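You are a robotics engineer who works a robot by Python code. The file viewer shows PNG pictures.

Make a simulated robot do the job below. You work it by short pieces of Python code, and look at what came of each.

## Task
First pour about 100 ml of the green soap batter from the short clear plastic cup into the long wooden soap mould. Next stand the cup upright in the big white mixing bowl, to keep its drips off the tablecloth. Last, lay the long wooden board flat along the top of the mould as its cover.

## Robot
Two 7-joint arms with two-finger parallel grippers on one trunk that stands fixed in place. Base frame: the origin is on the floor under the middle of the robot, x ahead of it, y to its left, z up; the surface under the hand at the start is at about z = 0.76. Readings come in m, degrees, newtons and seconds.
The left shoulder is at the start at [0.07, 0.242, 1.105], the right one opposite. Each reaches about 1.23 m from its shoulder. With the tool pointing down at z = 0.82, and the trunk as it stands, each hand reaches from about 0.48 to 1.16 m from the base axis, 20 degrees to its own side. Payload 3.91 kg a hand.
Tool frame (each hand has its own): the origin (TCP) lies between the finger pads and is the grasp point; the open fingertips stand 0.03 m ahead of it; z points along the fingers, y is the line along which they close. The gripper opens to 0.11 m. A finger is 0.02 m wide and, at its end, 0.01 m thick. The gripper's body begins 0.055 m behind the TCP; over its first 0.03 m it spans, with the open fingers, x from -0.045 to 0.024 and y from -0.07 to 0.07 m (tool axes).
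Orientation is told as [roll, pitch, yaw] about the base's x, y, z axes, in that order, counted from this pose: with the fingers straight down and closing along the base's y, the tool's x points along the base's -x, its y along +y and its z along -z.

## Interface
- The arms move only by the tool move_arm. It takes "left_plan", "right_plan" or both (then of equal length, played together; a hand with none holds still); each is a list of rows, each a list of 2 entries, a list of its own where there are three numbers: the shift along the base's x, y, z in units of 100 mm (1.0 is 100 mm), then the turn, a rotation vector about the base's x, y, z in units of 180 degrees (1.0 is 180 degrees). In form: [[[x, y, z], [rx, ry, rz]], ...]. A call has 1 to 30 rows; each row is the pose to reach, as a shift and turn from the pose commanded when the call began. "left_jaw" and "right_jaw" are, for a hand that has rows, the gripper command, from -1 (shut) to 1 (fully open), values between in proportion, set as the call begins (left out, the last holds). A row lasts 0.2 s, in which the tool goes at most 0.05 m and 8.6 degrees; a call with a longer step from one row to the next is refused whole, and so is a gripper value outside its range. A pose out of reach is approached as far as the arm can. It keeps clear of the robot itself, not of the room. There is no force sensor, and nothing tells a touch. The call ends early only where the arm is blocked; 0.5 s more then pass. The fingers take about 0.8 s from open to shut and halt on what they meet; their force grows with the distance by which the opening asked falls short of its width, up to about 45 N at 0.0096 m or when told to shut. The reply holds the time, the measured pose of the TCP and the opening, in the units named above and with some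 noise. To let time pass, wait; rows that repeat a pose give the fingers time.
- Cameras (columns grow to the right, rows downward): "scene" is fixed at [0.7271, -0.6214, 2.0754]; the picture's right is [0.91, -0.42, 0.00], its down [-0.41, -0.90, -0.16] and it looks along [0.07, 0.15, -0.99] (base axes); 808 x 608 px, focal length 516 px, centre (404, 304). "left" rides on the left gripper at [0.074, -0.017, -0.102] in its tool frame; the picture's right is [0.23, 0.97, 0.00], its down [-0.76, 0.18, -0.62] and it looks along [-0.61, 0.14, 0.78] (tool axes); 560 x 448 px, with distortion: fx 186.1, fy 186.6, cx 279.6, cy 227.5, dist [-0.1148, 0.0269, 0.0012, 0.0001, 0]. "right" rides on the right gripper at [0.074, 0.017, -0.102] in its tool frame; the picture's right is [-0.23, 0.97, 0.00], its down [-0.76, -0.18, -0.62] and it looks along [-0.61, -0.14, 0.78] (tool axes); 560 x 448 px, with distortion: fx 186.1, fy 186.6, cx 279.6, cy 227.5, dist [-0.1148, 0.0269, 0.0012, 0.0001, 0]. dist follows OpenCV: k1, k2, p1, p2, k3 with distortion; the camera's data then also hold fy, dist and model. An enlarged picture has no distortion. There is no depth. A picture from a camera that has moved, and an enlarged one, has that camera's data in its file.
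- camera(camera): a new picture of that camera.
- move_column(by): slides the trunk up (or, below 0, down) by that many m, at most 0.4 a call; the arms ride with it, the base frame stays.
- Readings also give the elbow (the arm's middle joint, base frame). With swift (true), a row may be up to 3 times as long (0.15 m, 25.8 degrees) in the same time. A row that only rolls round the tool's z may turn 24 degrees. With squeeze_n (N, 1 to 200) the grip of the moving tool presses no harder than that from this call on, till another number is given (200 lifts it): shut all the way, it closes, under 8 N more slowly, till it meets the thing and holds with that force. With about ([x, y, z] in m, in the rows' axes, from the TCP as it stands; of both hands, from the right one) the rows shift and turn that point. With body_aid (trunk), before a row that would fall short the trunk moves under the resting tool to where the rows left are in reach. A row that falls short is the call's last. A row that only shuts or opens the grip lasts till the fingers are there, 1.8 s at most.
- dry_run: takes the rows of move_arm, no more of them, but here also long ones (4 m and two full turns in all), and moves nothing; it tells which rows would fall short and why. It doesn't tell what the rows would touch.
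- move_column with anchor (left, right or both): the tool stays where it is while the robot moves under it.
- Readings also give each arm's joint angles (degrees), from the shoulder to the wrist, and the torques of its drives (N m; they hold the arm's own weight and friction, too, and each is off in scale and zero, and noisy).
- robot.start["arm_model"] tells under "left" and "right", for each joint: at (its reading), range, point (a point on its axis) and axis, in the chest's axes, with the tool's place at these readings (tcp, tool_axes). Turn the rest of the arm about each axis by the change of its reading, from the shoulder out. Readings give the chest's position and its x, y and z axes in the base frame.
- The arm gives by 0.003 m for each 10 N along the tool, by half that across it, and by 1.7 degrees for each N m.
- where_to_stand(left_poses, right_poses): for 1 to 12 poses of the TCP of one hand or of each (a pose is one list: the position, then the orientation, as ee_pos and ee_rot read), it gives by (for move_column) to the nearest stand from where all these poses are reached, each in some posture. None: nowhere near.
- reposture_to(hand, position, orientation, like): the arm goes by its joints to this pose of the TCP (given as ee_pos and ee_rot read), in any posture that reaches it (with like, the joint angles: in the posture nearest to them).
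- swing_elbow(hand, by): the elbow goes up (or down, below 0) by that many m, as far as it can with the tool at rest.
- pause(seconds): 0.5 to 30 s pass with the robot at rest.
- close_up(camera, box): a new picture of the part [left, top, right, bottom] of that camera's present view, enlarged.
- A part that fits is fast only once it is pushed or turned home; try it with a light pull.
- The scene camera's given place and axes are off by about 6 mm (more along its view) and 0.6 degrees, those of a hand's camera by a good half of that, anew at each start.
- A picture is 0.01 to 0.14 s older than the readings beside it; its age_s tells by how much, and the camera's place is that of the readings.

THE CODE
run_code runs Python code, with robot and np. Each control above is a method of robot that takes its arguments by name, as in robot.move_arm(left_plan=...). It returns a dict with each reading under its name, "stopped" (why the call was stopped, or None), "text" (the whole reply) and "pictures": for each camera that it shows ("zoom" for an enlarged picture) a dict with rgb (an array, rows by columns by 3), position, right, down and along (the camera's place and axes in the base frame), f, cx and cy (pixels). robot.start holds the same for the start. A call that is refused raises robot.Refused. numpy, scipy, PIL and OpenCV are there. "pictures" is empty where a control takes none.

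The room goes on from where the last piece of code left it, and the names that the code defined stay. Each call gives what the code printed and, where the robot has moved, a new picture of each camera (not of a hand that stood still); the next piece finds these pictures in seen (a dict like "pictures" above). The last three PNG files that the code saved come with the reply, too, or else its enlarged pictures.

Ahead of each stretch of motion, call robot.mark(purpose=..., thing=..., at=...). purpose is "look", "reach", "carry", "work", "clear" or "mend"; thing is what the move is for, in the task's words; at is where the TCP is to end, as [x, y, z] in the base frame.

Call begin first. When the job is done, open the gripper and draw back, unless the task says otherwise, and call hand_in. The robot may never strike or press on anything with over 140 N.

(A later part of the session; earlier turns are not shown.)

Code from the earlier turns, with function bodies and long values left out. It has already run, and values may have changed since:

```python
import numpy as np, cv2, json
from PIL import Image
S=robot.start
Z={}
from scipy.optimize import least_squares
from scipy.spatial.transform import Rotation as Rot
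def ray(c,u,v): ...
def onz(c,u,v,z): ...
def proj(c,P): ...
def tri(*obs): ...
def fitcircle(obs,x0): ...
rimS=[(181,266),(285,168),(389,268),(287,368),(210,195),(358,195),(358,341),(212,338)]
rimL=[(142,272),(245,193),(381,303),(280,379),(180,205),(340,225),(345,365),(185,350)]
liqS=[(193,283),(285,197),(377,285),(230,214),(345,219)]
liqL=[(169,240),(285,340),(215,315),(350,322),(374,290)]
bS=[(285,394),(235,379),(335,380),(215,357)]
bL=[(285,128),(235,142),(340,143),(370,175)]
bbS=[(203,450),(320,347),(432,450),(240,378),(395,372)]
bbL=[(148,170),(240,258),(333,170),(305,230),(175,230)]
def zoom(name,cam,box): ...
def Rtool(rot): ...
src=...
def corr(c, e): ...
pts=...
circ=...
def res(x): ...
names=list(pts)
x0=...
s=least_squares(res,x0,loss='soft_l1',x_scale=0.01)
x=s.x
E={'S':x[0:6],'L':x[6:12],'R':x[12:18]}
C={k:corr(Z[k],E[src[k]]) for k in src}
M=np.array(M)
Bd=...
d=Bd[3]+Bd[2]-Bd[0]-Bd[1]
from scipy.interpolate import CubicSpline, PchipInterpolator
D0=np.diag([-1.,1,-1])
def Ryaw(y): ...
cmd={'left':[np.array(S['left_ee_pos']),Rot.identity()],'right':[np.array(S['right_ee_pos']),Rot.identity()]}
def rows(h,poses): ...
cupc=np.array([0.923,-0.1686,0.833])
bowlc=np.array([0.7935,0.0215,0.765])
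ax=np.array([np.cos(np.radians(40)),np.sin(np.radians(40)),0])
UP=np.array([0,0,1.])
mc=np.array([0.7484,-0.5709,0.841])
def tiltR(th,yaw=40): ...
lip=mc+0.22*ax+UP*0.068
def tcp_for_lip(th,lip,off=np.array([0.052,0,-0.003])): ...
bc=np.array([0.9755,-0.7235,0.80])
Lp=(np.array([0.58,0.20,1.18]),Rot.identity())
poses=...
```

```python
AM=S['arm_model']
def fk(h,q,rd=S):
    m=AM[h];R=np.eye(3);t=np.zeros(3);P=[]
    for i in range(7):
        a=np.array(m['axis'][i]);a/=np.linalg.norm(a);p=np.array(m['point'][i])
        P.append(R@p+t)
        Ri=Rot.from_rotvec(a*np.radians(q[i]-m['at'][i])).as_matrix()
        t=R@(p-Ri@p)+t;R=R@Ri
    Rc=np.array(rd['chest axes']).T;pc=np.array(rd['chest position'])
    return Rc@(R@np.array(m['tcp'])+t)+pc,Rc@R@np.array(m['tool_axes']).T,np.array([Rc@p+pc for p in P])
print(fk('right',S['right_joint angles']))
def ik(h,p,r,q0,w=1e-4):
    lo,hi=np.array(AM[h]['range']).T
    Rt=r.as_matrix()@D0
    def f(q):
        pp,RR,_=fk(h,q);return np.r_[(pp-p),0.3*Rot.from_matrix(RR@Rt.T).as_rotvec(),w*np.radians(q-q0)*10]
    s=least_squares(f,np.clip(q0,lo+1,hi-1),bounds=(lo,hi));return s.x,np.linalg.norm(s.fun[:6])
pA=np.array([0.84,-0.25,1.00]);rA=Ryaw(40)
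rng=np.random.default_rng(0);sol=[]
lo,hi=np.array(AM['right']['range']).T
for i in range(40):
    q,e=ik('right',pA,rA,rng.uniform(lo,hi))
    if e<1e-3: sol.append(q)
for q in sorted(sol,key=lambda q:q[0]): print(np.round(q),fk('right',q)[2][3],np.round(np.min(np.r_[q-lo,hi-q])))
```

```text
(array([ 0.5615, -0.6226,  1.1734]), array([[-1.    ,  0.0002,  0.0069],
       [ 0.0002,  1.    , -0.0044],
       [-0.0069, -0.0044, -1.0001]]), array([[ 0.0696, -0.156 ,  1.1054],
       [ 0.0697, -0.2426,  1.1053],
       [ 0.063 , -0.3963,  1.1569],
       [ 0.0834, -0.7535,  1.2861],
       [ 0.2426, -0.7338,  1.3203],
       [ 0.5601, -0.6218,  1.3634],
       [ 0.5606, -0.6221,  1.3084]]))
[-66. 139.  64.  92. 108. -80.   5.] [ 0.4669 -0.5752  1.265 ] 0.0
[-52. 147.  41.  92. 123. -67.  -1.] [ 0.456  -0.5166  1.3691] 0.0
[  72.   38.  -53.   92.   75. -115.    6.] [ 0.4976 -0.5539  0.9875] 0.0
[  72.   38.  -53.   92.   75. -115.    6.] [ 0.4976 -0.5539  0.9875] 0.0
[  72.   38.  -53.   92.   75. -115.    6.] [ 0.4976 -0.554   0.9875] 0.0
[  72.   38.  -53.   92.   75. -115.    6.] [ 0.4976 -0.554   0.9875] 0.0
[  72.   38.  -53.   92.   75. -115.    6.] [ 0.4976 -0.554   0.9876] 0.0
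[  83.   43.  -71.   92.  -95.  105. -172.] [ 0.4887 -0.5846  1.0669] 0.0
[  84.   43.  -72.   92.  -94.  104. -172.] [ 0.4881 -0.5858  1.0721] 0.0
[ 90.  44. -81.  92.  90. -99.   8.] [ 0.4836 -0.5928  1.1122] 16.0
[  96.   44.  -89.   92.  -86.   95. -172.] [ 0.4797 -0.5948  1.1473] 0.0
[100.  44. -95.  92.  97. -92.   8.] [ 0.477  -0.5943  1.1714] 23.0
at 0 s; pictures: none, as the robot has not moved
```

```python
q0=np.array(S['right_joint angles'])
seq=poses[1:]+[(bc+UP*.12,tiltR(15,-45)),(bc,tiltR(15,-45)),(bc+UP*.12,tiltR(15,-45)),(mc+UP*.07,tiltR(15,-50)),(mc+UP*.04,tiltR(15,-50))]
for qg in ([100,44,-95,92,97,-92,8],[115,41,-115,92,108,-80,8]):
    qa,e=ik('right',pA,rA,np.array(qg,float));print('goal',np.round(qa),e,fk('right',qa)[2][3])
    for t in np.linspace(0,1,7):
        p,R,P=fk('right',q0+(qa-q0)*t);print('  ',np.round(p,3),np.round(R[:,2],2),np.round(P[3],3))
    q=qa
    for p,r in seq:
        q,e=ik('right',p,r,q);print(np.round(p,3),np.round(q),round(e,4),np.round(fk('right',q)[2][3],3))
```

```text
goal [100.  44. -95.  92.  97. -92.   8.] 4.617591358406081e-08 [ 0.477  -0.5943  1.1718]
   [ 0.561 -0.623  1.173] [ 0.01 -0.   -1.  ] [ 0.083 -0.754  1.286]
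   [ 0.567 -0.664  1.09 ] [ 0.03  0.16 -0.99] [ 0.077 -0.779  1.183]
   [ 0.61  -0.64   1.008] [ 0.02  0.3  -0.95] [ 0.122 -0.782  1.092]
   [ 0.678 -0.562  0.955] [-0.01  0.37 -0.93] [ 0.207 -0.763  1.037]
   [ 0.748 -0.452  0.94 ] [-0.06  0.34 -0.94] [ 0.311 -0.723  1.032]
   [ 0.802 -0.339  0.958] [-0.07  0.22 -0.97] [ 0.408 -0.665  1.079]
   [ 0.84 -0.25  1.  ] [ 0.  0. -1.] [ 0.477 -0.594  1.172]
[ 0.885 -0.201  0.903] [ 94.  37. -97.  85.  93. -85.   7.] 0.0 [ 0.521 -0.542  1.13 ]
[ 0.923 -0.169  0.833] [ 89.  32. -98.  77.  91. -82.   5.] 0.0 [ 0.55  -0.494  1.095]
[ 0.923 -0.169  0.953] [ 96.  32. -96.  78.  95. -89.   5.] 0.0 [ 0.546 -0.498  1.151]
[ 0.956 -0.397  0.935] [ 92.  48. -92.  75.  95. -75. -13.] 0.0 [ 0.457 -0.622  1.118]
[ 0.949 -0.403  0.94 ] [ 85.  57. -85.  84.  98. -52. -16.] 0.0 [ 0.394 -0.676  1.083]
[ 0.944 -0.407  0.947] [ 82.  60. -82.  87. 101. -42. -20.] 0.0 [ 0.37  -0.692  1.068]
[ 0.957 -0.396  0.936] [ 96.  43. -98.  69.  95. -88. -14.] 0.0 [ 0.492 -0.581  1.142]
[0.794 0.022 0.995] [100.  24. -96.  92.  99. -88.  28.] 0.0 [ 0.572 -0.427  1.194]
[0.794 0.022 0.838] [  92.   23. -101.   92.   91.  -80.   29.] 0.0 [ 0.581 -0.423  1.115]
[0.794 0.022 0.965] [ 99.  24. -97.  93.  98. -87.  28.] 0.0 [ 0.574 -0.428  1.179]
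[ 0.976 -0.724  0.92 ] [  95.   50. -102.   49.   88.  -75.   45.] 0.0 [ 0.444 -0.634  1.133]
[ 0.976 -0.724  0.8  ] [  87.   49. -103.   46.   88.  -67.   45.] 0.0 [ 0.454 -0.625  1.08 ]
[ 0.976 -0.724  0.92 ] [  95.   50. -102.   49.   88.  -75.   45.] 0.0 [ 0.444 -0.634  1.132]
[ 0.748 -0.571  0.911] [  99.   73. -102.  103.   77.  -83.   81.] 0.0 [ 0.266 -0.748  1.129]
[ 0.748 -0.571  0.881] [  97.   72. -103.  102.   76.  -81.   82.] 0.0 [ 0.268 -0.747  1.122]
goal [ 114.   41. -116.   92.  107.  -80.    5.] 1.949475690152282e-07 [ 0.4671 -0.5759  1.2633]
   [ 0.561 -0.623  1.173] [ 0.01 -0.   -1.  ] [ 0.083 -0.754  1.286]
   [ 0.569 -0.658  1.078] [ 0.04  0.21 -0.98] [ 0.076 -0.78   1.177]
   [ 0.621 -0.616  0.989] [ 0.03  0.38 -0.92] [ 0.13  -0.781  1.085]
   [ 0.694 -0.516  0.938] [-0.03  0.46 -0.89] [ 0.227 -0.757  1.041]
   [ 0.758 -0.395  0.93 ] [-0.09  0.42 -0.9 ] [ 0.336 -0.713  1.06 ]
   [ 0.804 -0.295  0.952] [-0.09  0.26 -0.96] [ 0.425 -0.65   1.14 ]
   [ 0.84 -0.25  1.  ] [ 0.  0. -1.] [ 0.467 -0.576  1.263]
[ 0.885 -0.201  0.903] [ 106.   34. -117.   85.  105.  -74.    6.] 0.0 [ 0.521 -0.521  1.219]
[ 0.923 -0.169  0.833] [ 100.   29. -117.   77.  104.  -71.    4.] 0.0 [ 0.556 -0.472  1.177]
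[ 0.923 -0.169  0.953] [ 107.   29. -114.   78.  108.  -78.    3.] 0.0 [ 0.541 -0.479  1.234]
[ 0.956 -0.397  0.935] [ 104.   47. -112.   75.  106.  -66.  -15.] 0.0 [ 0.458 -0.612  1.188]
[ 0.949 -0.403  0.94 ] [  99.   56. -106.   84.  108.  -44.  -19.] 0.0 [ 0.397 -0.673  1.148]
[ 0.944 -0.407  0.947] [  96.   60. -103.   87.  111.  -35.  -23.] 0.0 [ 0.374 -0.691  1.129]
[ 0.957 -0.396  0.936] [ 106.   40. -117.   69.  108.  -79.  -16.] 0.0 [ 0.493 -0.566  1.208]
[0.794 0.022 0.995] [ 113.   21. -113.   92.  111.  -76.   24.] 0.0 [ 0.552 -0.403  1.294]
[0.794 0.022 0.838] [ 104.   19. -118.   92.  104.  -67.   27.] 0.0 [ 0.579 -0.39   1.217]
[0.794 0.022 0.965] [ 111.   21. -114.   93.  110.  -74.   25.] 0.0 [ 0.558 -0.402  1.279]
[ 0.976 -0.724  0.92 ] [ 105.   47. -125.   49.  103.  -68.   44.] 0.0 [ 0.451 -0.62   1.184]
[ 0.976 -0.724  0.8  ] [  96.   46. -125.   46.  104.  -60.   44.] 0.0 [ 0.467 -0.611  1.126]
[ 0.976 -0.724  0.92 ] [ 105.   47. -125.   49.  103.  -68.   44.] 0.0 [ 0.451 -0.62   1.184]
[ 0.748 -0.571  0.911] [ 118.   70. -126.  103.   82.  -76.   82.] 0.0 [ 0.27  -0.74   1.186]
[ 0.748 -0.571  0.881] [ 116.   70. -127.  102.   81.  -74.   83.] 0.0 [ 0.275 -0.739  1.18 ]
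at 0 s; pictures: none, as the robot has not moved
```

```python
pA=np.array([0.846,-0.233,1.02])
qa,e=ik('right',pA,rA,np.array([106,42,-102,92,100,-88,7.]));print(np.round(qa),e)
robot.mark(purpose='reach',thing='short clear plastic cup',at=[0.923,-0.169,0.83])
r=robot.reposture_to(hand='right',position=[float(a) for a in pA],orientation=[0,0,40],like=[float(a) for a in qa])
print(r['text']);cmd['right']=[pA.copy(),rA];rd1=r
```

```text
[ 106.   42. -102.   91.  102.  -89.    8.] 1.465061150423435e-07
time_s: 7.5
left_ee_pos: [0.6361, -0.0841, 1.1822]
left_ee_rot: [0.1, 0.1, 0.1]
left_width: 0.1103
left_joint angles: [94.3, 16.9, -64.0, 104.5, 101.1, -115.2, 91.0]
left_joint torques: [62.09, 2.94, 16.84, -4.03, -0.37, -0.31, -0.69]
left_elbow: [0.595, 0.3659, 1.1619]
right_ee_pos: [0.8464, -0.234, 1.02]
right_ee_rot: [0.3, 0.0, 40.0]
right_width: 0.1099
right_joint angles: [103.5, 43.0, -97.0, 92.6, 99.7, -91.3, 9.1]
right_joint torques: [49.15, -4.9, 21.3, -2.03, 0.17, 0.22, -0.14]
right_elbow: [0.4796, -0.5864, 1.199]
trunk travel left (down, up): [-0.55, 0.39]
chest position: [0.0129, -0.0026, 1.1053]
chest axes: [[0.9999, 0.0, -0.0107], [0.0, 1.0, 0.0021], [0.0107, -0.0021, 0.9999]]
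at 8 s; pictures: scene, right
```

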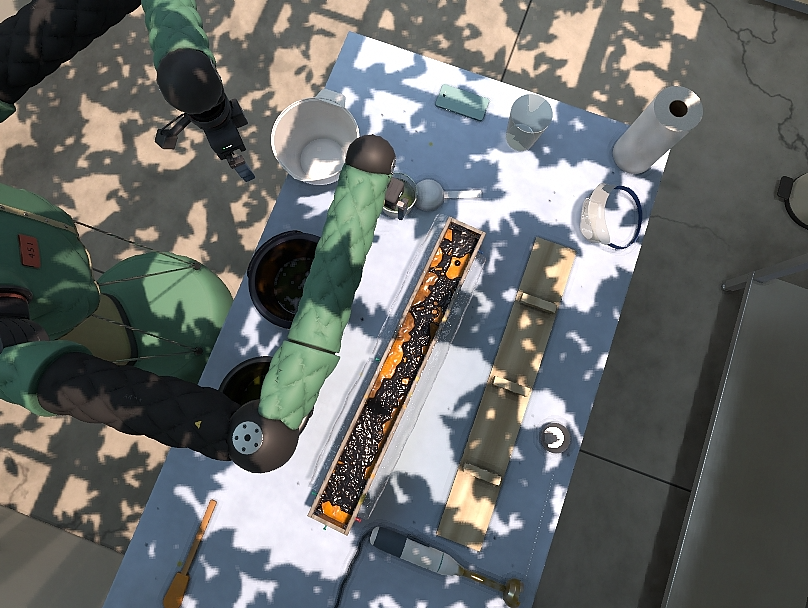

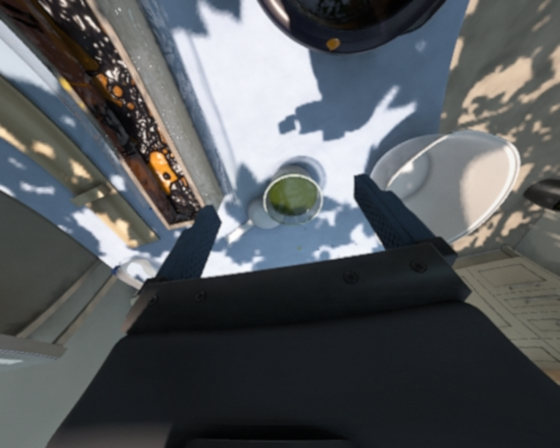

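```python
def circle(c,r,n=72,R=np.eye(3)):
    t=np.linspace(0,2*np.pi,n,endpoint=False);return np.array(c)+(np.c_[r*np.cos(t),r*np.sin(t),0*t])@R.T
def overlay(c,sets,fn,scale=2):
    im=cv2.resize(np.ascontiguousarray(c['rgb']),None,fx=scale,fy=scale,interpolation=cv2.INTER_CUBIC)
    cols=[(255,0,0),(255,0,255),(0,255,255),(255,255,0),(0,0,255),(0,255,0)]
    for i,P in enumerate(sets):
        for u,v in proj(c,P):
            if abs(u)<5000 and abs(v)<5000: cv2.circle(im,(int(round((u+.5)*scale-.5)),int(round((v+.5)*scale-.5))),1,cols[i%6],-1)
    Image.fromarray(im).save(fn)
zoom('R1cup','right',[245,150,345,230]);zoom('R1bowl','right',[360,115,530,251]);zoom('R1m','right',[60,130,220,258])
for k in ('R1cup','R1bowl','R1m'): src[k]='R';C[k]=corr(Z[k],E['R'])
overlay(C['R1cup'],[circle([.923,-.1688,.833],.052),circle([.923,-.1688,.808],.0468),circle([.923,-.1688,.761],.0433)],'a.png')
overlay(C['R1bowl'],[circle([.793,.021,.891],.1074),circle([.7938,.0225,.7655],.0613)],'b.png')
def poly(P,n=60): return np.concatenate([np.linspace(P[i],P[(i+1)%len(P)],n) for i in range(len(P))])
overlay(C['R1m'],[poly(M),poly(Bd)],'c.png')
```

```text
at 8 s; pictures: a.png, b.png, c.png
```

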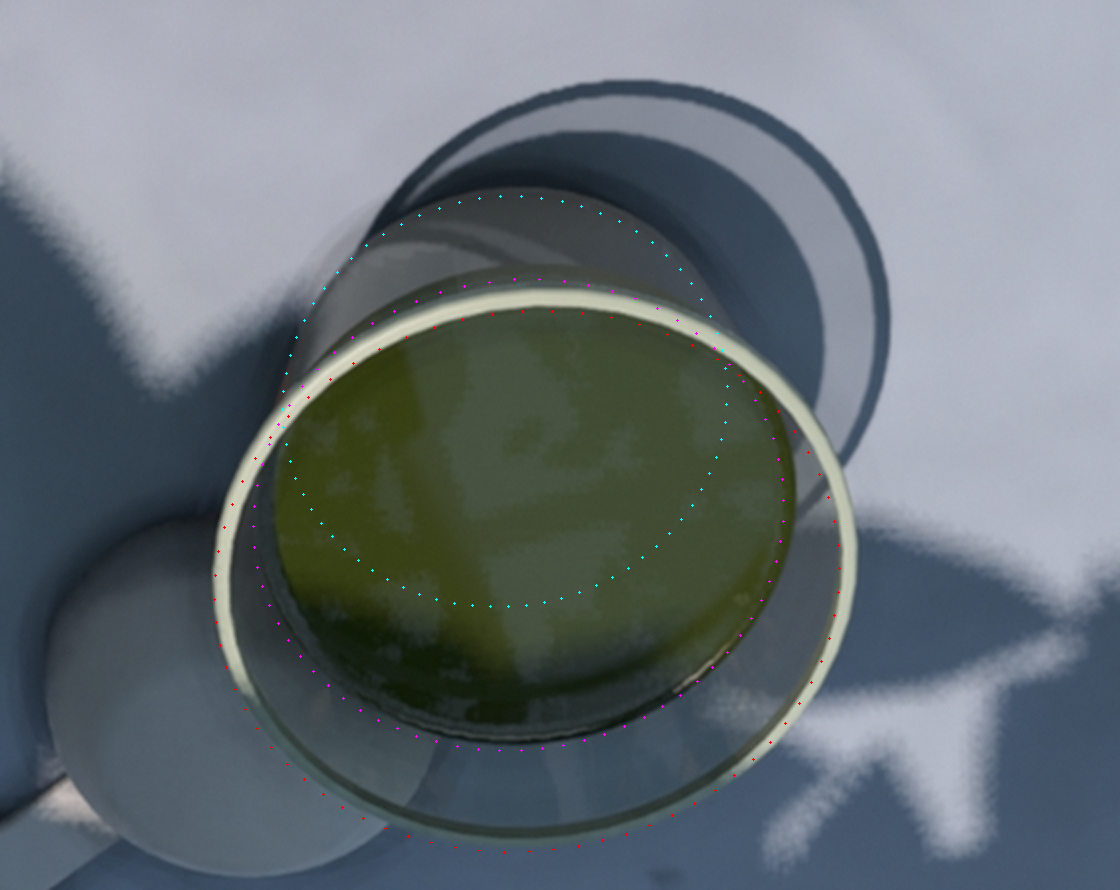

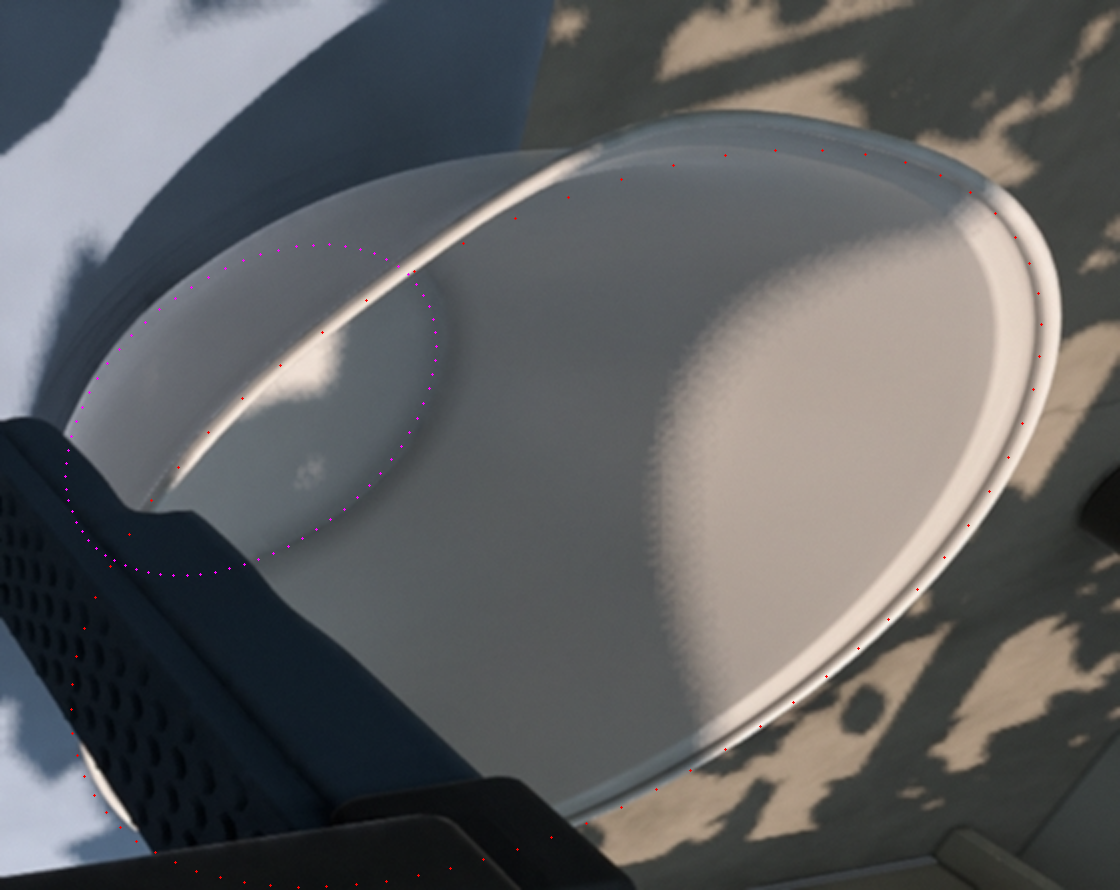

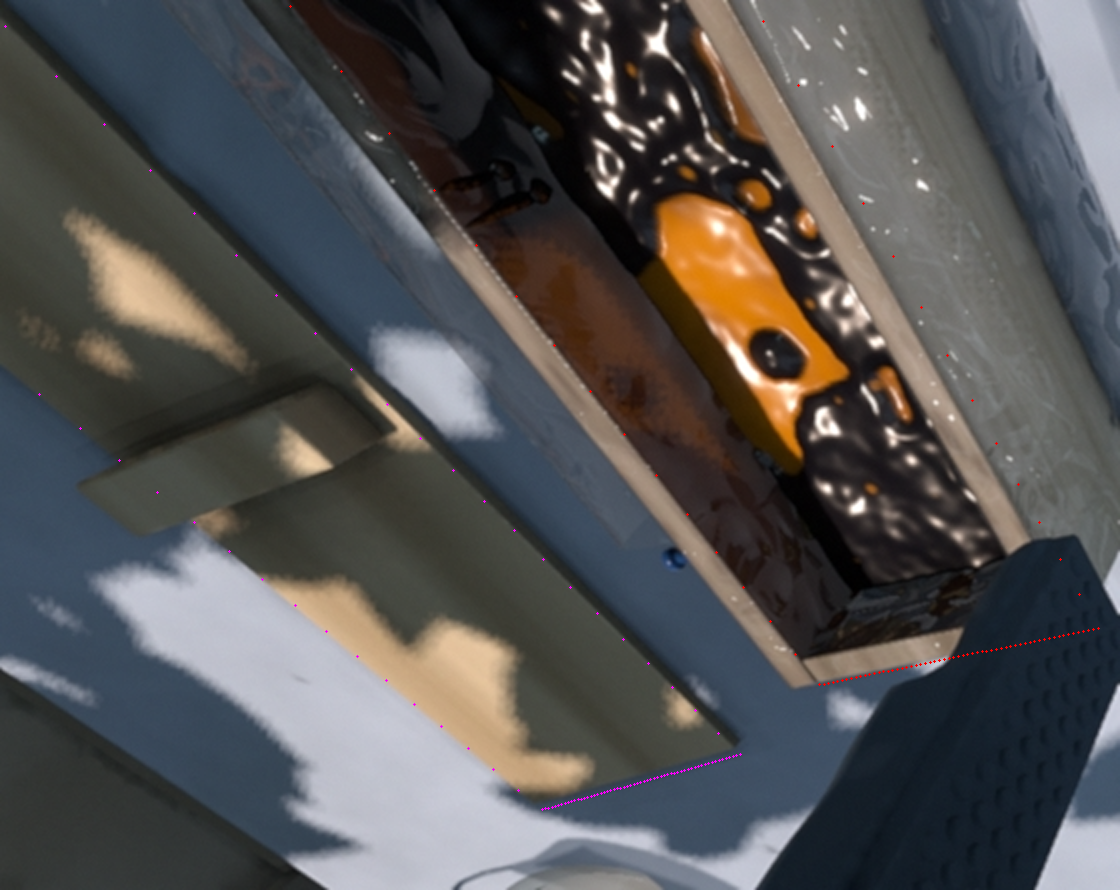

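```python
for i in range(4):
    rr=robot.camera(camera='right');c=rr['pictures']['right'];print(c['position'],c['right'],c['along'],rr.get('right_ee_pos'),rr.get('right_ee_rot'),rr.get('time_s'))
for k in ('R1cup','R1bowl','R1m'):print(Z[k]['position'],Z[k]['right'],Z[k]['along'])
h2=lambda u,v:((u+.5)/2-.5,(v+.5)/2-.5)
pts['Cc']=[('top',296,148),('R1m',*h2(792,687))]
pts['bpin']=[('top',280,237),('R1m',*h2(673,560))]
pts['dot'].append(('R1m',*h2(777,354)))
pts['bd3']=[('top',523,166),('R1m',*h2(738,744))]
pts['bd4']=[('top',703,229),('R1m',*h2(535,798))]
pts['cl1']=[('top',603,506),('R1m',*h2(78,487))]
pts['cl2']=[('top',615,472),('R1m',*h2(135,534))]
pts['cl3']=[('top',448,452),('R1m',*h2(272,401))]
pts['st2'].append(('R1cup',*h2(664,877)))
circ['rim'][0].append(('R1cup',[h2(*p) for p in [(221,580),(260,440),(380,338),(550,297),(720,340),(825,450),(850,560),(800,705),(680,796),(500,834),(330,778),(245,690)]]))
circ['bowl'][0].append(('R1bowl',[h2(*p) for p in [(1058,320),(1000,490),(860,652),(700,770),(240,398),(180,470),(100,790)]]))
def runBA():
    global names,x,E,C
    names=list(pts)
    x0=np.r_[np.zeros(18),[0.01,0.056,0.03],np.concatenate([tri(*[(Z[k],u,v) for k,u,v in pts[n]])[0] for n in names]),circ['rim'][1],circ['bowl'][1]]
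    s=least_squares(res,x0,loss='soft_l1',x_scale=0.01);x=s.x
    E={'S':x[0:6],'L':x[6:12],'R':x[12:18]};print(s.cost,E,x[18:21],x[-8:])
    for i,n in enumerate(names):print(n,x[21+3*i:24+3*i])
    print(np.round(s.fun,1))
    C={k:corr(Z[k],E[src[k]]) for k in src}
runBA()
```

```text
[ 0.7785 -0.2681  1.1224] [-0.4524  0.8918  0.0053] [ 0.5519  0.2846 -0.7838] None None None
[ 0.7785 -0.2681  1.1224] [-0.4524  0.8918  0.0053] [ 0.5519  0.2846 -0.7838] None None None
[ 0.7785 -0.2681  1.1224] [-0.4524  0.8918  0.0053] [ 0.5519  0.2846 -0.7838] None None None
[ 0.7785 -0.2681  1.1224] [-0.4524  0.8918  0.0053] [ 0.5519  0.2846 -0.7838] None None None
[ 0.7785 -0.2681  1.1224] [-0.4524  0.8918  0.0053] [ 0.5519  0.2846 -0.7838]
[ 0.7785 -0.2681  1.1224] [-0.4524  0.8918  0.0053] [ 0.5519  0.2846 -0.7838]
[ 0.7785 -0.2681  1.1224] [-0.4524  0.8918  0.0053] [ 0.5519  0.2846 -0.7838]
19.27218084033963 {'S': array([ 0.0016, -0.0013,  0.0153,  0.0041,  0.0016,  0.0042]), 'L': array([-0.0016, -0.0016,  0.0051,  0.0036, -0.0002, -0.0001]), 'R': array([-0.0014, -0.0008, -0.0011, -0.001 ,  0.    , -0.0052])} [0.0097 0.0571 0.0287] [ 0.9195 -0.1695  0.8335  0.0517  0.7902  0.019   0.8926  0.1068]
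A [ 0.422  -0.7773  0.8594]
B [ 0.484  -0.8535  0.8543]
pin1 [ 0.4419 -0.8214  0.8466]
pin2 [ 0.4493 -0.7391  0.8484]
bd1 [ 0.6579 -0.9574  0.7684]
bd2 [ 0.7348 -1.0318  0.7749]
yel [ 1.0726 -0.058   0.762 ]
lens [1.1616 0.0482 0.7749]
st2 [ 1.0068 -0.0796  0.7616]
drop [ 0.7153 -0.2401  0.8625]
pin3 [ 0.7049 -0.5302  0.8395]
lad1 [ 1.1355 -0.2345  0.7678]
lad2 [ 1.1287 -0.25    0.7628]
dot [ 0.9825 -0.3934  0.8145]
Cc [ 1.0701 -0.362   0.8545]
bpin [ 1.0422 -0.4014  0.8471]
bd3 [ 1.2085 -0.4089  0.7685]
bd4 [ 1.2842 -0.4864  0.7703]
cl1 [ 1.1494 -0.6044  0.7956]
cl2 [ 1.1635 -0.5907  0.7964]
cl3 [ 1.0847 -0.5419  0.7958]
[ 0.4 -0.3  1.9  0.5  0.2  0.5 -0.7 -0.6  1.3  0.7 -0.  -0.  -0.6 -0.3 -0.3 -0.2  0.  -1.  -0.3  1.1 -0.7  0.1 -0.1 -0.1 -0.1 -0.   0.   0.   0.   0.1 -0.1
 -0.1 -0.1  0.  -0.1 -0.1 -0.1  0.  -0.1 -0.1 -0.1  0.  -0.  -0.  -0.   0.2 -0.   0.  -0.4  0.5  0.1  0.   0.1 -0.1  0.3  0.4  0.3  0.3  0.2 -0.1  0.4  0.3
  0.7 -0.   0.9  0.1 -0.3  2.8  0.2  0.  -0.6  0.3 -0.  -0.   0.1  0.2  0.2  0.  -0.2 -0.2 -0.3 -0.   0.5  0.2 -0.   0.1  0.3 -0.   0.1  0.   0.1  0.  -0.1
 -0.  -0.1 -0.   0.1  0.1  0.1 -0.1  0.4  0.3  0.5  0.2 -0.5 -0.1 -0.6 -0.   0.   0.   0.1 -0.2  0.4  0.1  0.5 -0.4 -0.1  0.   0.9  1.   0.5  1.3 -0.2  0.1
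 -0.8  0.2 -1.   0.9  0.3  0.8  0.9 -1.4 -0.1 -1.8 -0.  -0.5 -1.2 -0.   0.4 -0.5 -0.6 -0.1  0.3  0.6  0.9 -0.7 -0.7 -0.3  0.7 -0.5 -0.4  0.5 -0.2 -0.2  0.6
  0.2 -0.1 -0.5  1.3 -0.5  0.1 -0.1 -0.2  0.6  0.5 -0.2 -0.2 -0.   0.2 -0.1 -0.  -0.2  0.1  0.3 -0.3  0.3 -0.5 -0.1 -0.3  0.2 -0.3 -0.3  1.1  0.3 -0.9]
at 8 s; pictures: none, as the robot has not moved
```

```python
def sstep(t): return t*t*(3-2*t)
def path(h,way,n,ease=sstep,start=None):
    # smooth curve through the waypoints, from the commanded pose, n rows
    W=[tuple(start or cmd[h])]+list(way)
    P=np.array([w[0] for w in W]);r0=W[0][1]
    V=np.array([(w[1]*r0.inv()).as_rotvec() for w in W])
    d=np.r_[0,np.cumsum(np.maximum(np.linalg.norm(np.diff(P,axis=0),axis=1),0.25*np.linalg.norm(np.diff(V,axis=0),axis=1))+1e-6)]
    fP=PchipInterpolator(d,P);fV=PchipInterpolator(d,V)
    ss=ease(np.arange(1,n+1)/n)*d[-1]
    return [(fP(s_),Rot.from_rotvec(fV(s_))*r0) for s_ in ss]
def steps(h,poses):
    W=[tuple(cmd[h])]+list(poses)
    return max(np.linalg.norm(W[i+1][0]-W[i][0]) for i in range(len(poses))),max(np.degrees((W[i+1][1]*W[i][1].inv()).magnitude()) for i in range(len(poses)))
def go(right=None,left=None,**kw):
    a={}
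    if right is not None:a['right_plan']=rows('right',right)
    if left is not None:a['left_plan']=rows('left',left)
    r=robot.move_arm(**a,**kw)
    if right is not None:cmd['right']=[np.array(right[-1][0]),right[-1][1]]
    if left is not None:cmd['left']=[np.array(left[-1][0]),left[-1][1]]
    print(r['text']);print('stopped',r['stopped'],'cmd',cmd['right'][0],cmd['right'][1].as_euler('xyz',degrees=True))
    return r
cupc=np.array([0.9200,-0.1695,0.8335])
pR=path('right',[(cupc-0.04*ax+UP*0.047,Ryaw(40))],10);pL=path('left',[Lp],10)
print(steps('right',pR),steps('left',pL))
d=robot.dry_run(right_plan=rows('right',pR),left_plan=rows('left',pL));print(d['text'])
if 'short' not in d['text'] or 'no row' in d['text'].lower():
    robot.mark(purpose='reach',thing='short clear plastic cup',at=[0.92,-0.1695,0.83])
    rd2=go(right=pR,left=pL)
```

```text
(np.float64(0.02233189838569536), np.float64(0.0)) (np.float64(0.042889230487850934), np.float64(0.0))
every row is in reach
time_s: 10.7
left_ee_pos: [0.5792, 0.2009, 1.182]
left_ee_rot: [0.1, 0.1, 0.1]
left_width: 0.1103
left_joint angles: [110.7, 52.7, -80.3, 122.3, 114.8, -104.6, 73.9]
left_joint torques: [46.71, -0.79, 14.66, -8.74, -0.48, -0.29, -0.37]
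left_elbow: [0.3995, 0.651, 1.2355]
right_ee_pos: [0.8892, -0.1949, 0.8802]
right_ee_rot: [0.1, 0.0, 40.0]
right_width: 0.1099
right_joint angles: [95.7, 37.3, -101.3, 86.4, 94.6, -82.0, 8.3]
right_joint torques: [53.42, -1.15, 20.03, -1.1, 0.16, 0.17, 0.01]
right_elbow: [0.5204, -0.5392, 1.1417]
left joints allow a turn about the tool's z of: [250.0, -100.0]
right joints allow a turn about the tool's z of: [160.0, -180.0]
trunk travel left (down, up): [-0.55, 0.39]
chest position: [0.0102, -0.0002, 1.1047]
chest axes: [[1.0, 0.0001, -0.0099], [-0.0001, 1.0, -0.0004], [0.0099, 0.0004, 1.0]]
stopped None cmd [ 0.8894 -0.1952  0.8805] [ 0.  0. 40.]
at 11 s; pictures: scene, right, left
```

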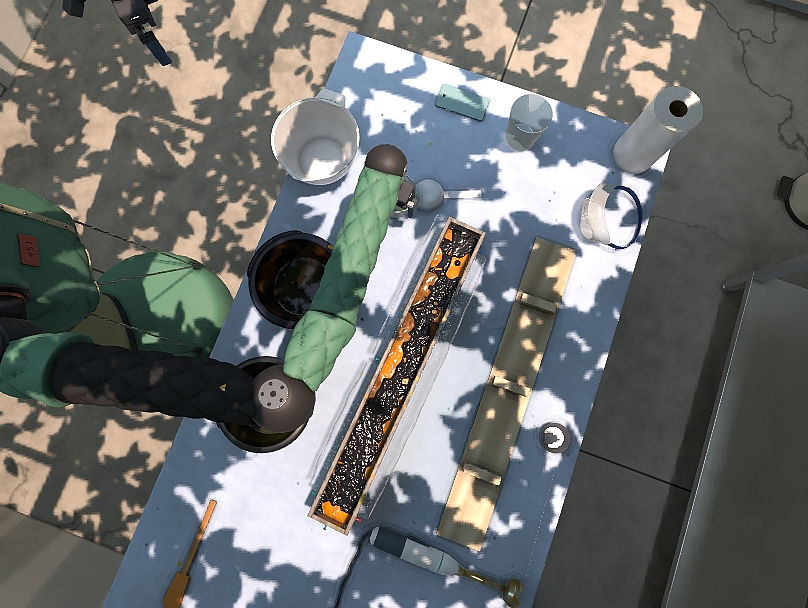

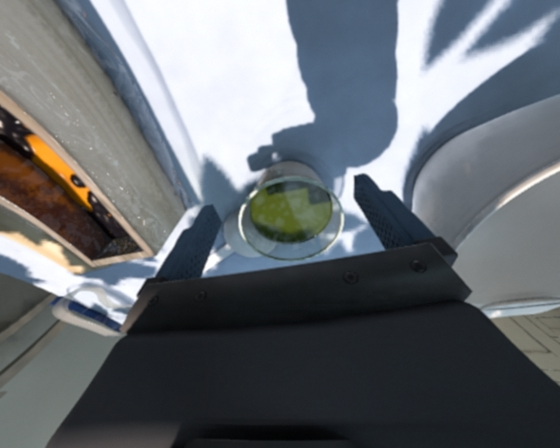

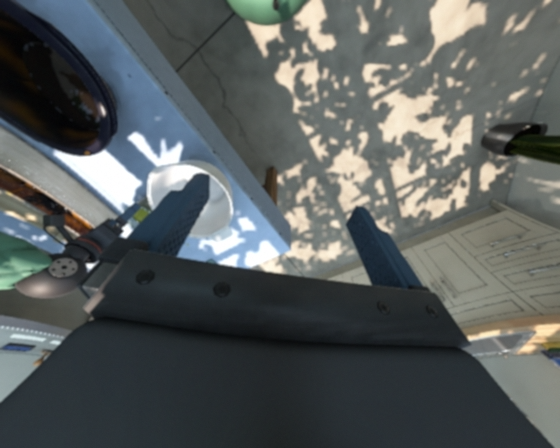

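```python
zoom('R2cup','right',[220,150,365,266]);zoom('R2m','right',[40,150,190,270]);zoom('L2cup','left',[105,180,175,236])
for k in ('R2cup','R2m'): src[k]='R';C[k]=corr(Z[k],E['R'])
src['L2cup']='L';C['L2cup']=corr(Z['L2cup'],E['L'])
overlay(C['R2cup'],[circle([.9195,-.1695,.8335],.0517),circle([.9195,-.1695,.808],.0468),circle([.9195,-.1695,.761],.0433)],'a.png')
overlay(C['R2m'],[x[21+3*names.index('Cc'):][:3],x[21+3*names.index('dot'):][:3]],'b.png')
overlay(C['L2cup'],[circle([.9195,-.1695,.8335],.0517,24)],'c.png')
```

```text
at 11 s; pictures: a.png, b.png, c.png
```

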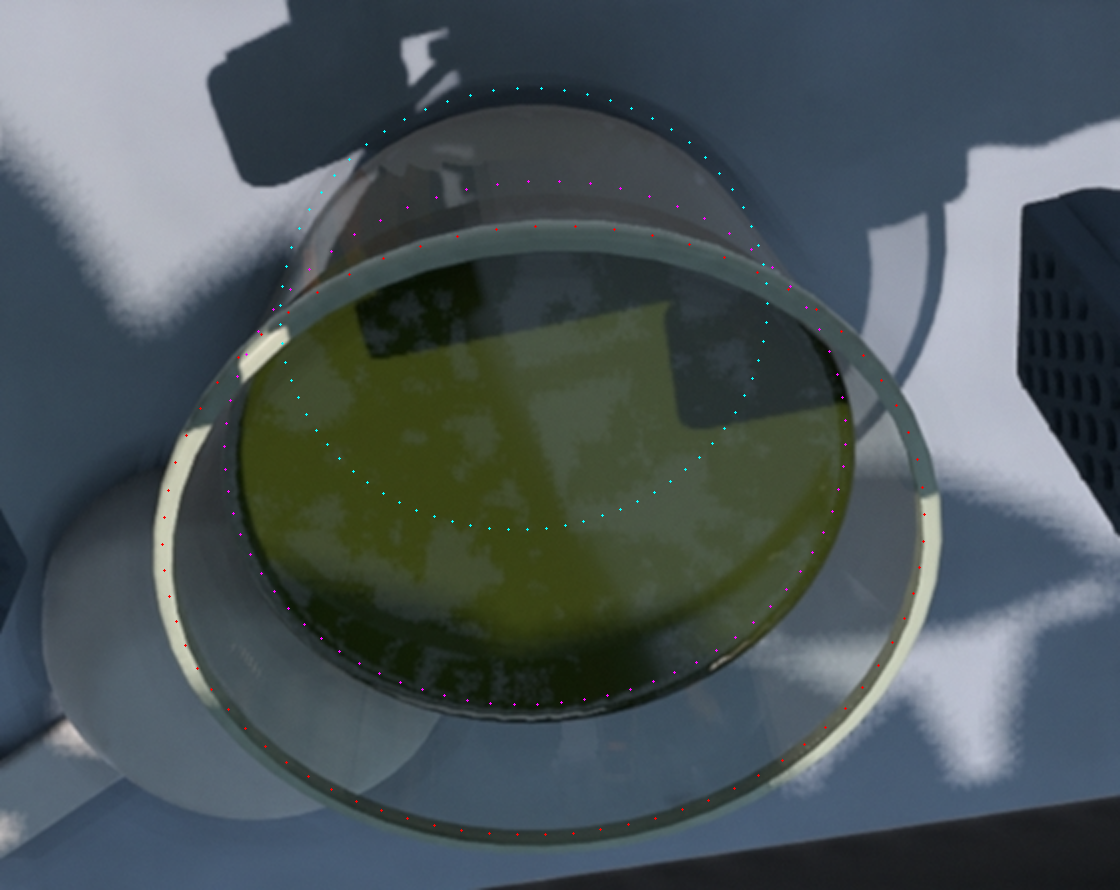

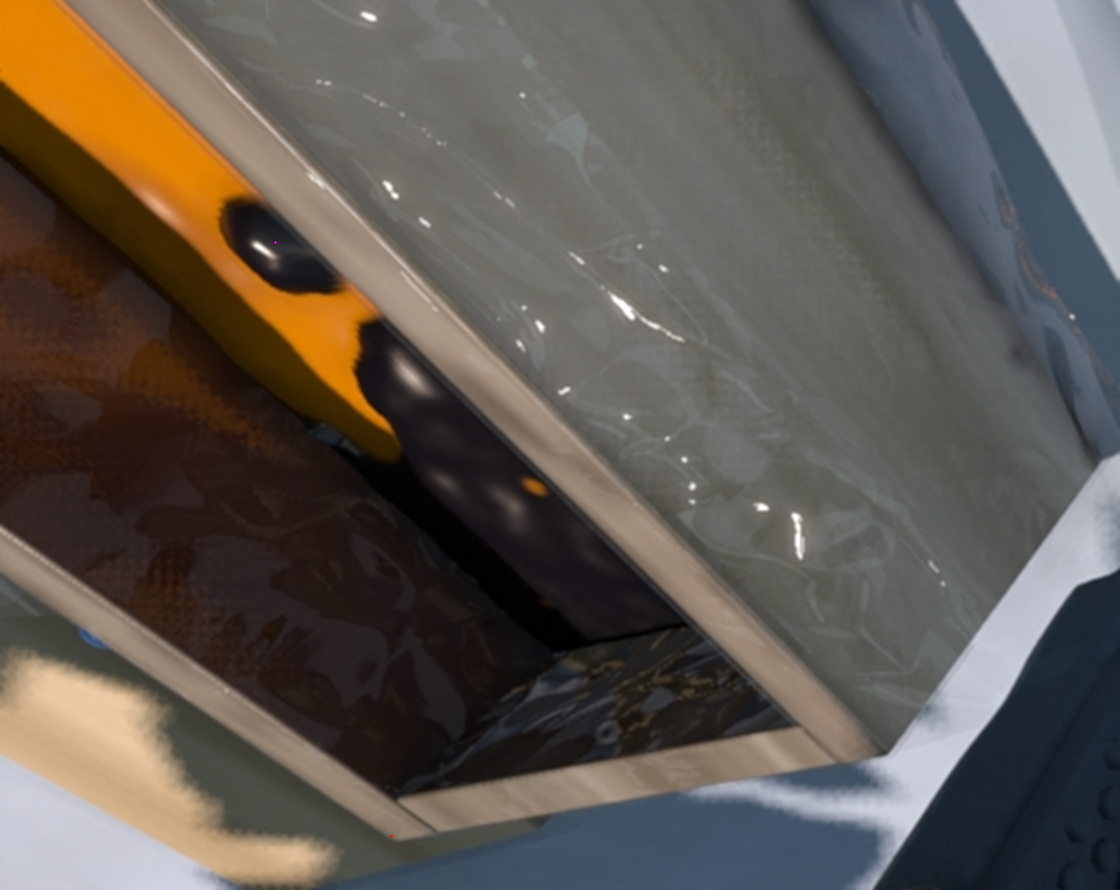

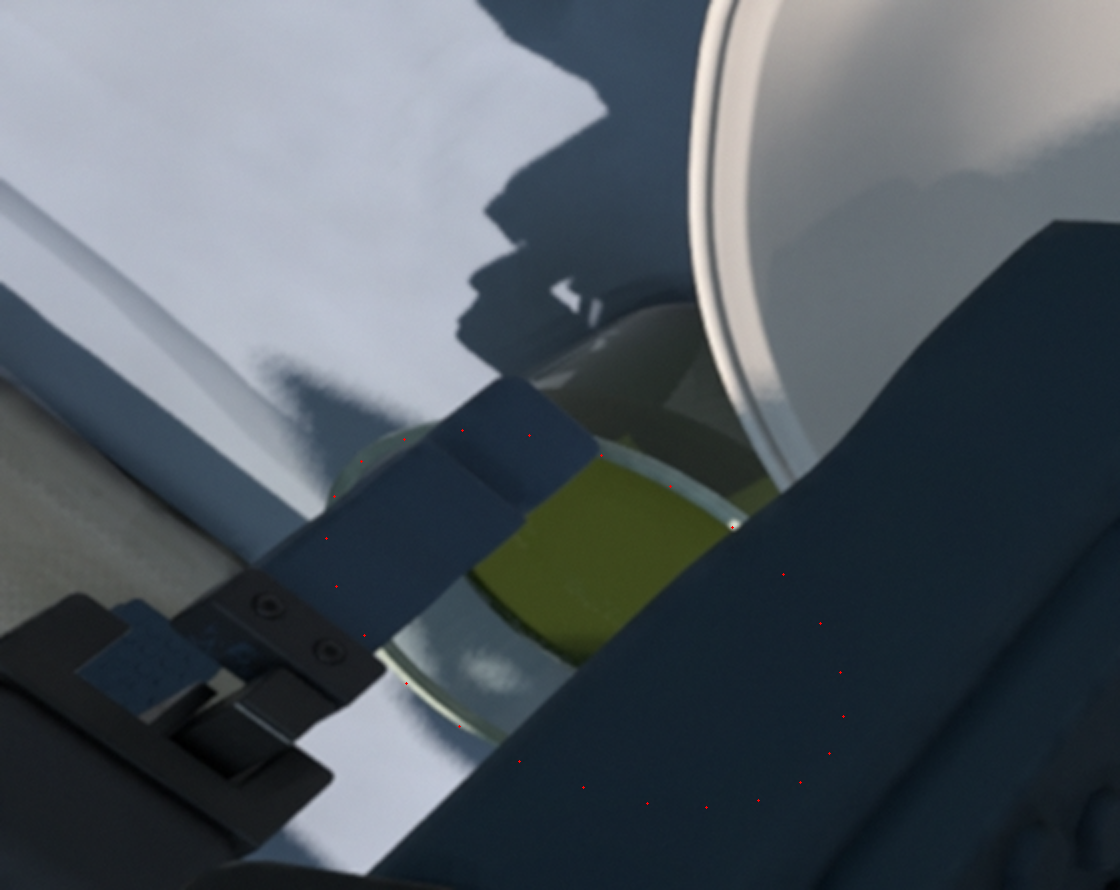

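```python
H=lambda L:[h2(*p) for p in L]
rim2=H([(164,560),(195,428),(265,352),(400,266),(560,236),(720,261),(850,337),(915,440),(931,520),(900,660),(790,772),(660,826),(540,838),(400,817),(280,757),(200,680)])
liq2=H([(237,450),(255,370),(262,560),(330,645),(420,698),(540,718),(660,696),(760,640),(830,550),(855,450),(835,355),(560,193),(450,207),(660,207)])
base2=H([(530,103),(420,125),(640,127),(360,163),(700,172)])
rim1=circ['rim'][0][-1][1]
liq1=H([(274,500),(300,620),(400,712),(510,742),(640,714),(740,640),(796,500),(775,405),(540,263),(430,282),(640,282)])
base1=H([(520,186),(420,207),(620,206),(690,262)])
circ['rim'][0].append(('R2cup',rim2))
pts['Cc'].append(('R2m',*h2(393,842)));pts['Dd']=[('top',131,75),('R2m',*h2(888,753))]
runBA()
views=[('R2cup',rim2,liq2,base2),('R1cup',rim1,liq1,base1),('cup',rimS,liqS,bS),('Lcup',rimL,liqL,bL)]
def f(p,zr=x[-6]):
    r=[];rr,dl,rl,db,rb=p[:5]
    for i,(k,a,b,c_) in enumerate(views):
        cx,cy=p[5+2*i:7+2*i];w=[1,.7,.4,.4][i]
        for L,z,rad in ((a,zr,rr),(b,zr-dl,rl),(c_,zr-db,rb)):
            for u,v in L:
                P=onz(C[k],u,v,z);r.append(w*(np.hypot(P[0]-cx,P[1]-cy)-rad)*1000)
    return r
s=least_squares(f,[.052,.025,.047,.073,.043]+[.92,-.17]*4,x_scale=.001);print(s.x,np.std(s.fun))
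```

```text
23.7088275329843 {'S': array([ 0.0014, -0.0017,  0.0162,  0.0047,  0.0019,  0.0023]), 'L': array([-0.0018, -0.0019,  0.0057,  0.002 ,  0.0008, -0.0008]), 'R': array([-0.0018, -0.0015, -0.0006, -0.0044,  0.0025, -0.0063])} [0.0097 0.0569 0.0288] [ 0.9195 -0.1687  0.8345  0.0516  0.7902  0.0192  0.8928  0.1068]
A [ 0.424  -0.7766  0.8607]
B [ 0.4859 -0.8527  0.8548]
pin1 [ 0.4439 -0.8207  0.8475]
pin2 [ 0.4512 -0.7384  0.85  ]
bd1 [ 0.6599 -0.9561  0.7694]
bd2 [ 0.7367 -1.0303  0.776 ]
yel [ 1.0723 -0.0573  0.7637]
lens [1.1606 0.0485 0.7776]
st2 [ 1.0067 -0.0788  0.7625]
drop [ 0.7158 -0.2396  0.8625]
pin3 [ 0.7062 -0.5297  0.839 ]
lad1 [ 1.1355 -0.2333  0.7689]
lad2 [ 1.1287 -0.2488  0.7639]
dot [ 0.983  -0.3922  0.8151]
Cc [ 1.0706 -0.3606  0.8548]
bpin [ 1.0427 -0.4001  0.8473]
bd3 [ 1.2091 -0.4071  0.7688]
bd4 [ 1.2849 -0.4845  0.7705]
cl1 [ 1.1506 -0.6026  0.7951]
cl2 [ 1.1646 -0.589   0.796 ]
cl3 [ 1.0857 -0.5403  0.7955]
Dd [ 1.008  -0.2855  0.8533]
[ 0.4 -0.4  2.   0.6  0.2  0.3 -0.7 -0.8  1.4  0.4  0.1 -0.2 -0.7 -0.6 -0.1 -0.8  0.5 -1.2 -0.3  1.  -0.6  0.1 -0.1 -0.1 -0.2 -0.   0.   0.1  0.   0.1 -0.1
 -0.2 -0.1  0.  -0.  -0.  -0.   0.  -0.1 -0.1 -0.1  0.  -0.  -0.  -0.   0.2 -0.1 -0.1 -0.5  0.9 -0.  -0.  -0.   0.   0.4  0.5  0.3  0.2  0.3 -0.1  0.6  0.3
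  0.7  0.   0.8  0.1 -0.2  2.9  0.3  0.  -0.6  0.3 -0.  -0.   0.2  0.2  0.2  0.  -0.2 -0.2 -0.3 -0.   0.4  0.3 -0.4 -0.   0.5  0.   0.   0.2  0.4 -0.1 -0.2
 -0.   0.   0.   0.  -0.   0.1  0.1  0.1 -0.1  0.3  0.2  0.5  0.2 -0.5 -0.1 -0.6 -0.   0.   0.   0.  -0.2  0.4  0.1  0.5  0.  -0.1 -0.  -0.1 -0.5 -0.1  0.1
  1.   1.   0.6  1.4 -0.2  0.1 -0.7  0.1 -1.1  0.9  0.3  0.7  0.8 -1.2  0.1 -1.7 -0.1 -0.2 -0.9  0.3  0.8 -0.  -0.3 -0.1 -0.   0.1  0.3 -1.3 -1.1 -0.4  0.8
  0.3  0.2 -0.9 -0.5 -0.4 -0.1  0.3 -0.1  0.   1.2  1.3  0.5 -0.6 -0.9 -0.7  0.6 -0.4 -0.3  0.3 -0.1 -0.3  0.6  0.1  0.1 -0.6  1.3 -0.5  0.  -0.2 -0.2  0.6
  0.6 -0.1 -0.3  0.   0.1 -0.1 -0.1 -0.2  0.1  0.1 -0.2  0.2 -0.6 -0.2 -0.5  0.4 -0.1 -0.3  1.3  0.3 -0.8]
[ 0.0516  0.0236  0.0463  0.0728  0.0415  0.9193 -0.1681  0.919  -0.1687  0.9194 -0.1689  0.9195 -0.1683] 0.4786099743647738
at 11 s; pictures: none, as the robot has not moved
```

```python
gp=np.array([0.9194,-0.1684,0.8370])
p0=cmd['right'][0]
pR=path('right',[(gp-0.02*ax+UP*0.014,Ryaw(40)),(gp,Ryaw(40))],8);print(steps('right',pR))
robot.mark(purpose='reach',thing='short clear plastic cup',at=[float(a) for a in gp])
rd3=go(right=pR)
zoom('R3cup','right',[185,110,385,270]);src['R3cup']='R';C['R3cup']=corr(Z['R3cup'],E['R'])
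rd4=go(right=[(gp,Ryaw(40))],right_jaw=-1,squeeze_n=25)
zoom('R4cup','right',[185,110,385,270]);src['R4cup']='R';C['R4cup']=corr(Z['R4cup'],E['R'])
cc=np.array([0.9193,-0.1684,0.8345])
for k,fn in (('R3cup','a.png'),('R4cup','b.png')):
    overlay(C[k],[circle(cc,.0516),circle(cc-UP*.0236,.0463),circle(cc-UP*.0728,.0415)],fn)
```

```text
(np.float64(0.010910507760141424), np.float64(0.0))
time_s: 12.7
left_ee_pos: [0.5792, 0.2014, 1.1819]
left_ee_rot: [0.0, 0.1, 0.1]
left_width: 0.1103
left_joint angles: [110.7, 52.7, -80.3, 122.3, 114.8, -104.6, 73.9]
left_joint torques: [47.62, -0.79, 14.32, -8.64, -0.43, -0.22, -0.53]
left_elbow: [0.3995, 0.651, 1.2355]
right_ee_pos: [0.919, -0.1695, 0.8363]
right_ee_rot: [0.1, 0.0, 40.0]
right_width: 0.1099
right_joint angles: [92.3, 32.7, -101.1, 80.1, 93.2, -80.2, 7.0]
right_joint torques: [53.68, -0.25, 19.76, -0.59, 0.18, 0.14, -0.11]
right_elbow: [0.5441, -0.5029, 1.1157]
right joints allow a turn about the tool's z of: [160.0, -170.0]
trunk travel left (down, up): [-0.55, 0.39]
chest position: [0.0105, 0.0002, 1.1047]
chest axes: [[0.9999, -0.0001, -0.0102], [0.0001, 1.0, -0.0009], [0.0102, 0.0009, 0.9999]]
stopped None cmd [ 0.9194 -0.1684  0.837 ] [ 0.  0. 40.]
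time_s: 14.1
left_ee_pos: [0.5794, 0.2013, 1.1818]
left_ee_rot: [0.1, 0.1, 0.1]
left_width: 0.1103
left_joint angles: [110.7, 52.7, -80.3, 122.3, 114.8, -104.6, 73.9]
left_joint torques: [46.82, -1.64, 15.32, -7.0, -0.37, -0.46, -0.43]
left_elbow: [0.3995, 0.651, 1.2355]
right_ee_pos: [0.9181, -0.1675, 0.838]
right_ee_rot: [0.1, 0.1, 40.1]
right_width: 0.0968
right_joint angles: [92.3, 32.6, -101.0, 79.9, 93.3, -80.4, 6.9]
right_joint torques: [53.76, -1.98, 18.2, 1.71, 0.3, 0.02, -0.17]
right_elbow: [0.5452, -0.504, 1.1161]
right joints allow a turn about the tool's z of: [160.0, -170.0]
trunk travel left (down, up): [-0.55, 0.39]
chest position: [0.0105, 0.0002, 1.1047]
chest axes: [[0.9999, -0.0001, -0.0101], [0.0, 1.0, -0.0008], [0.0101, 0.0008, 0.9999]]
stopped None cmd [ 0.9194 -0.1684  0.837 ] [ 0.  0. 40.]
at 14 s; pictures: scene, right, a.png, b.png
```

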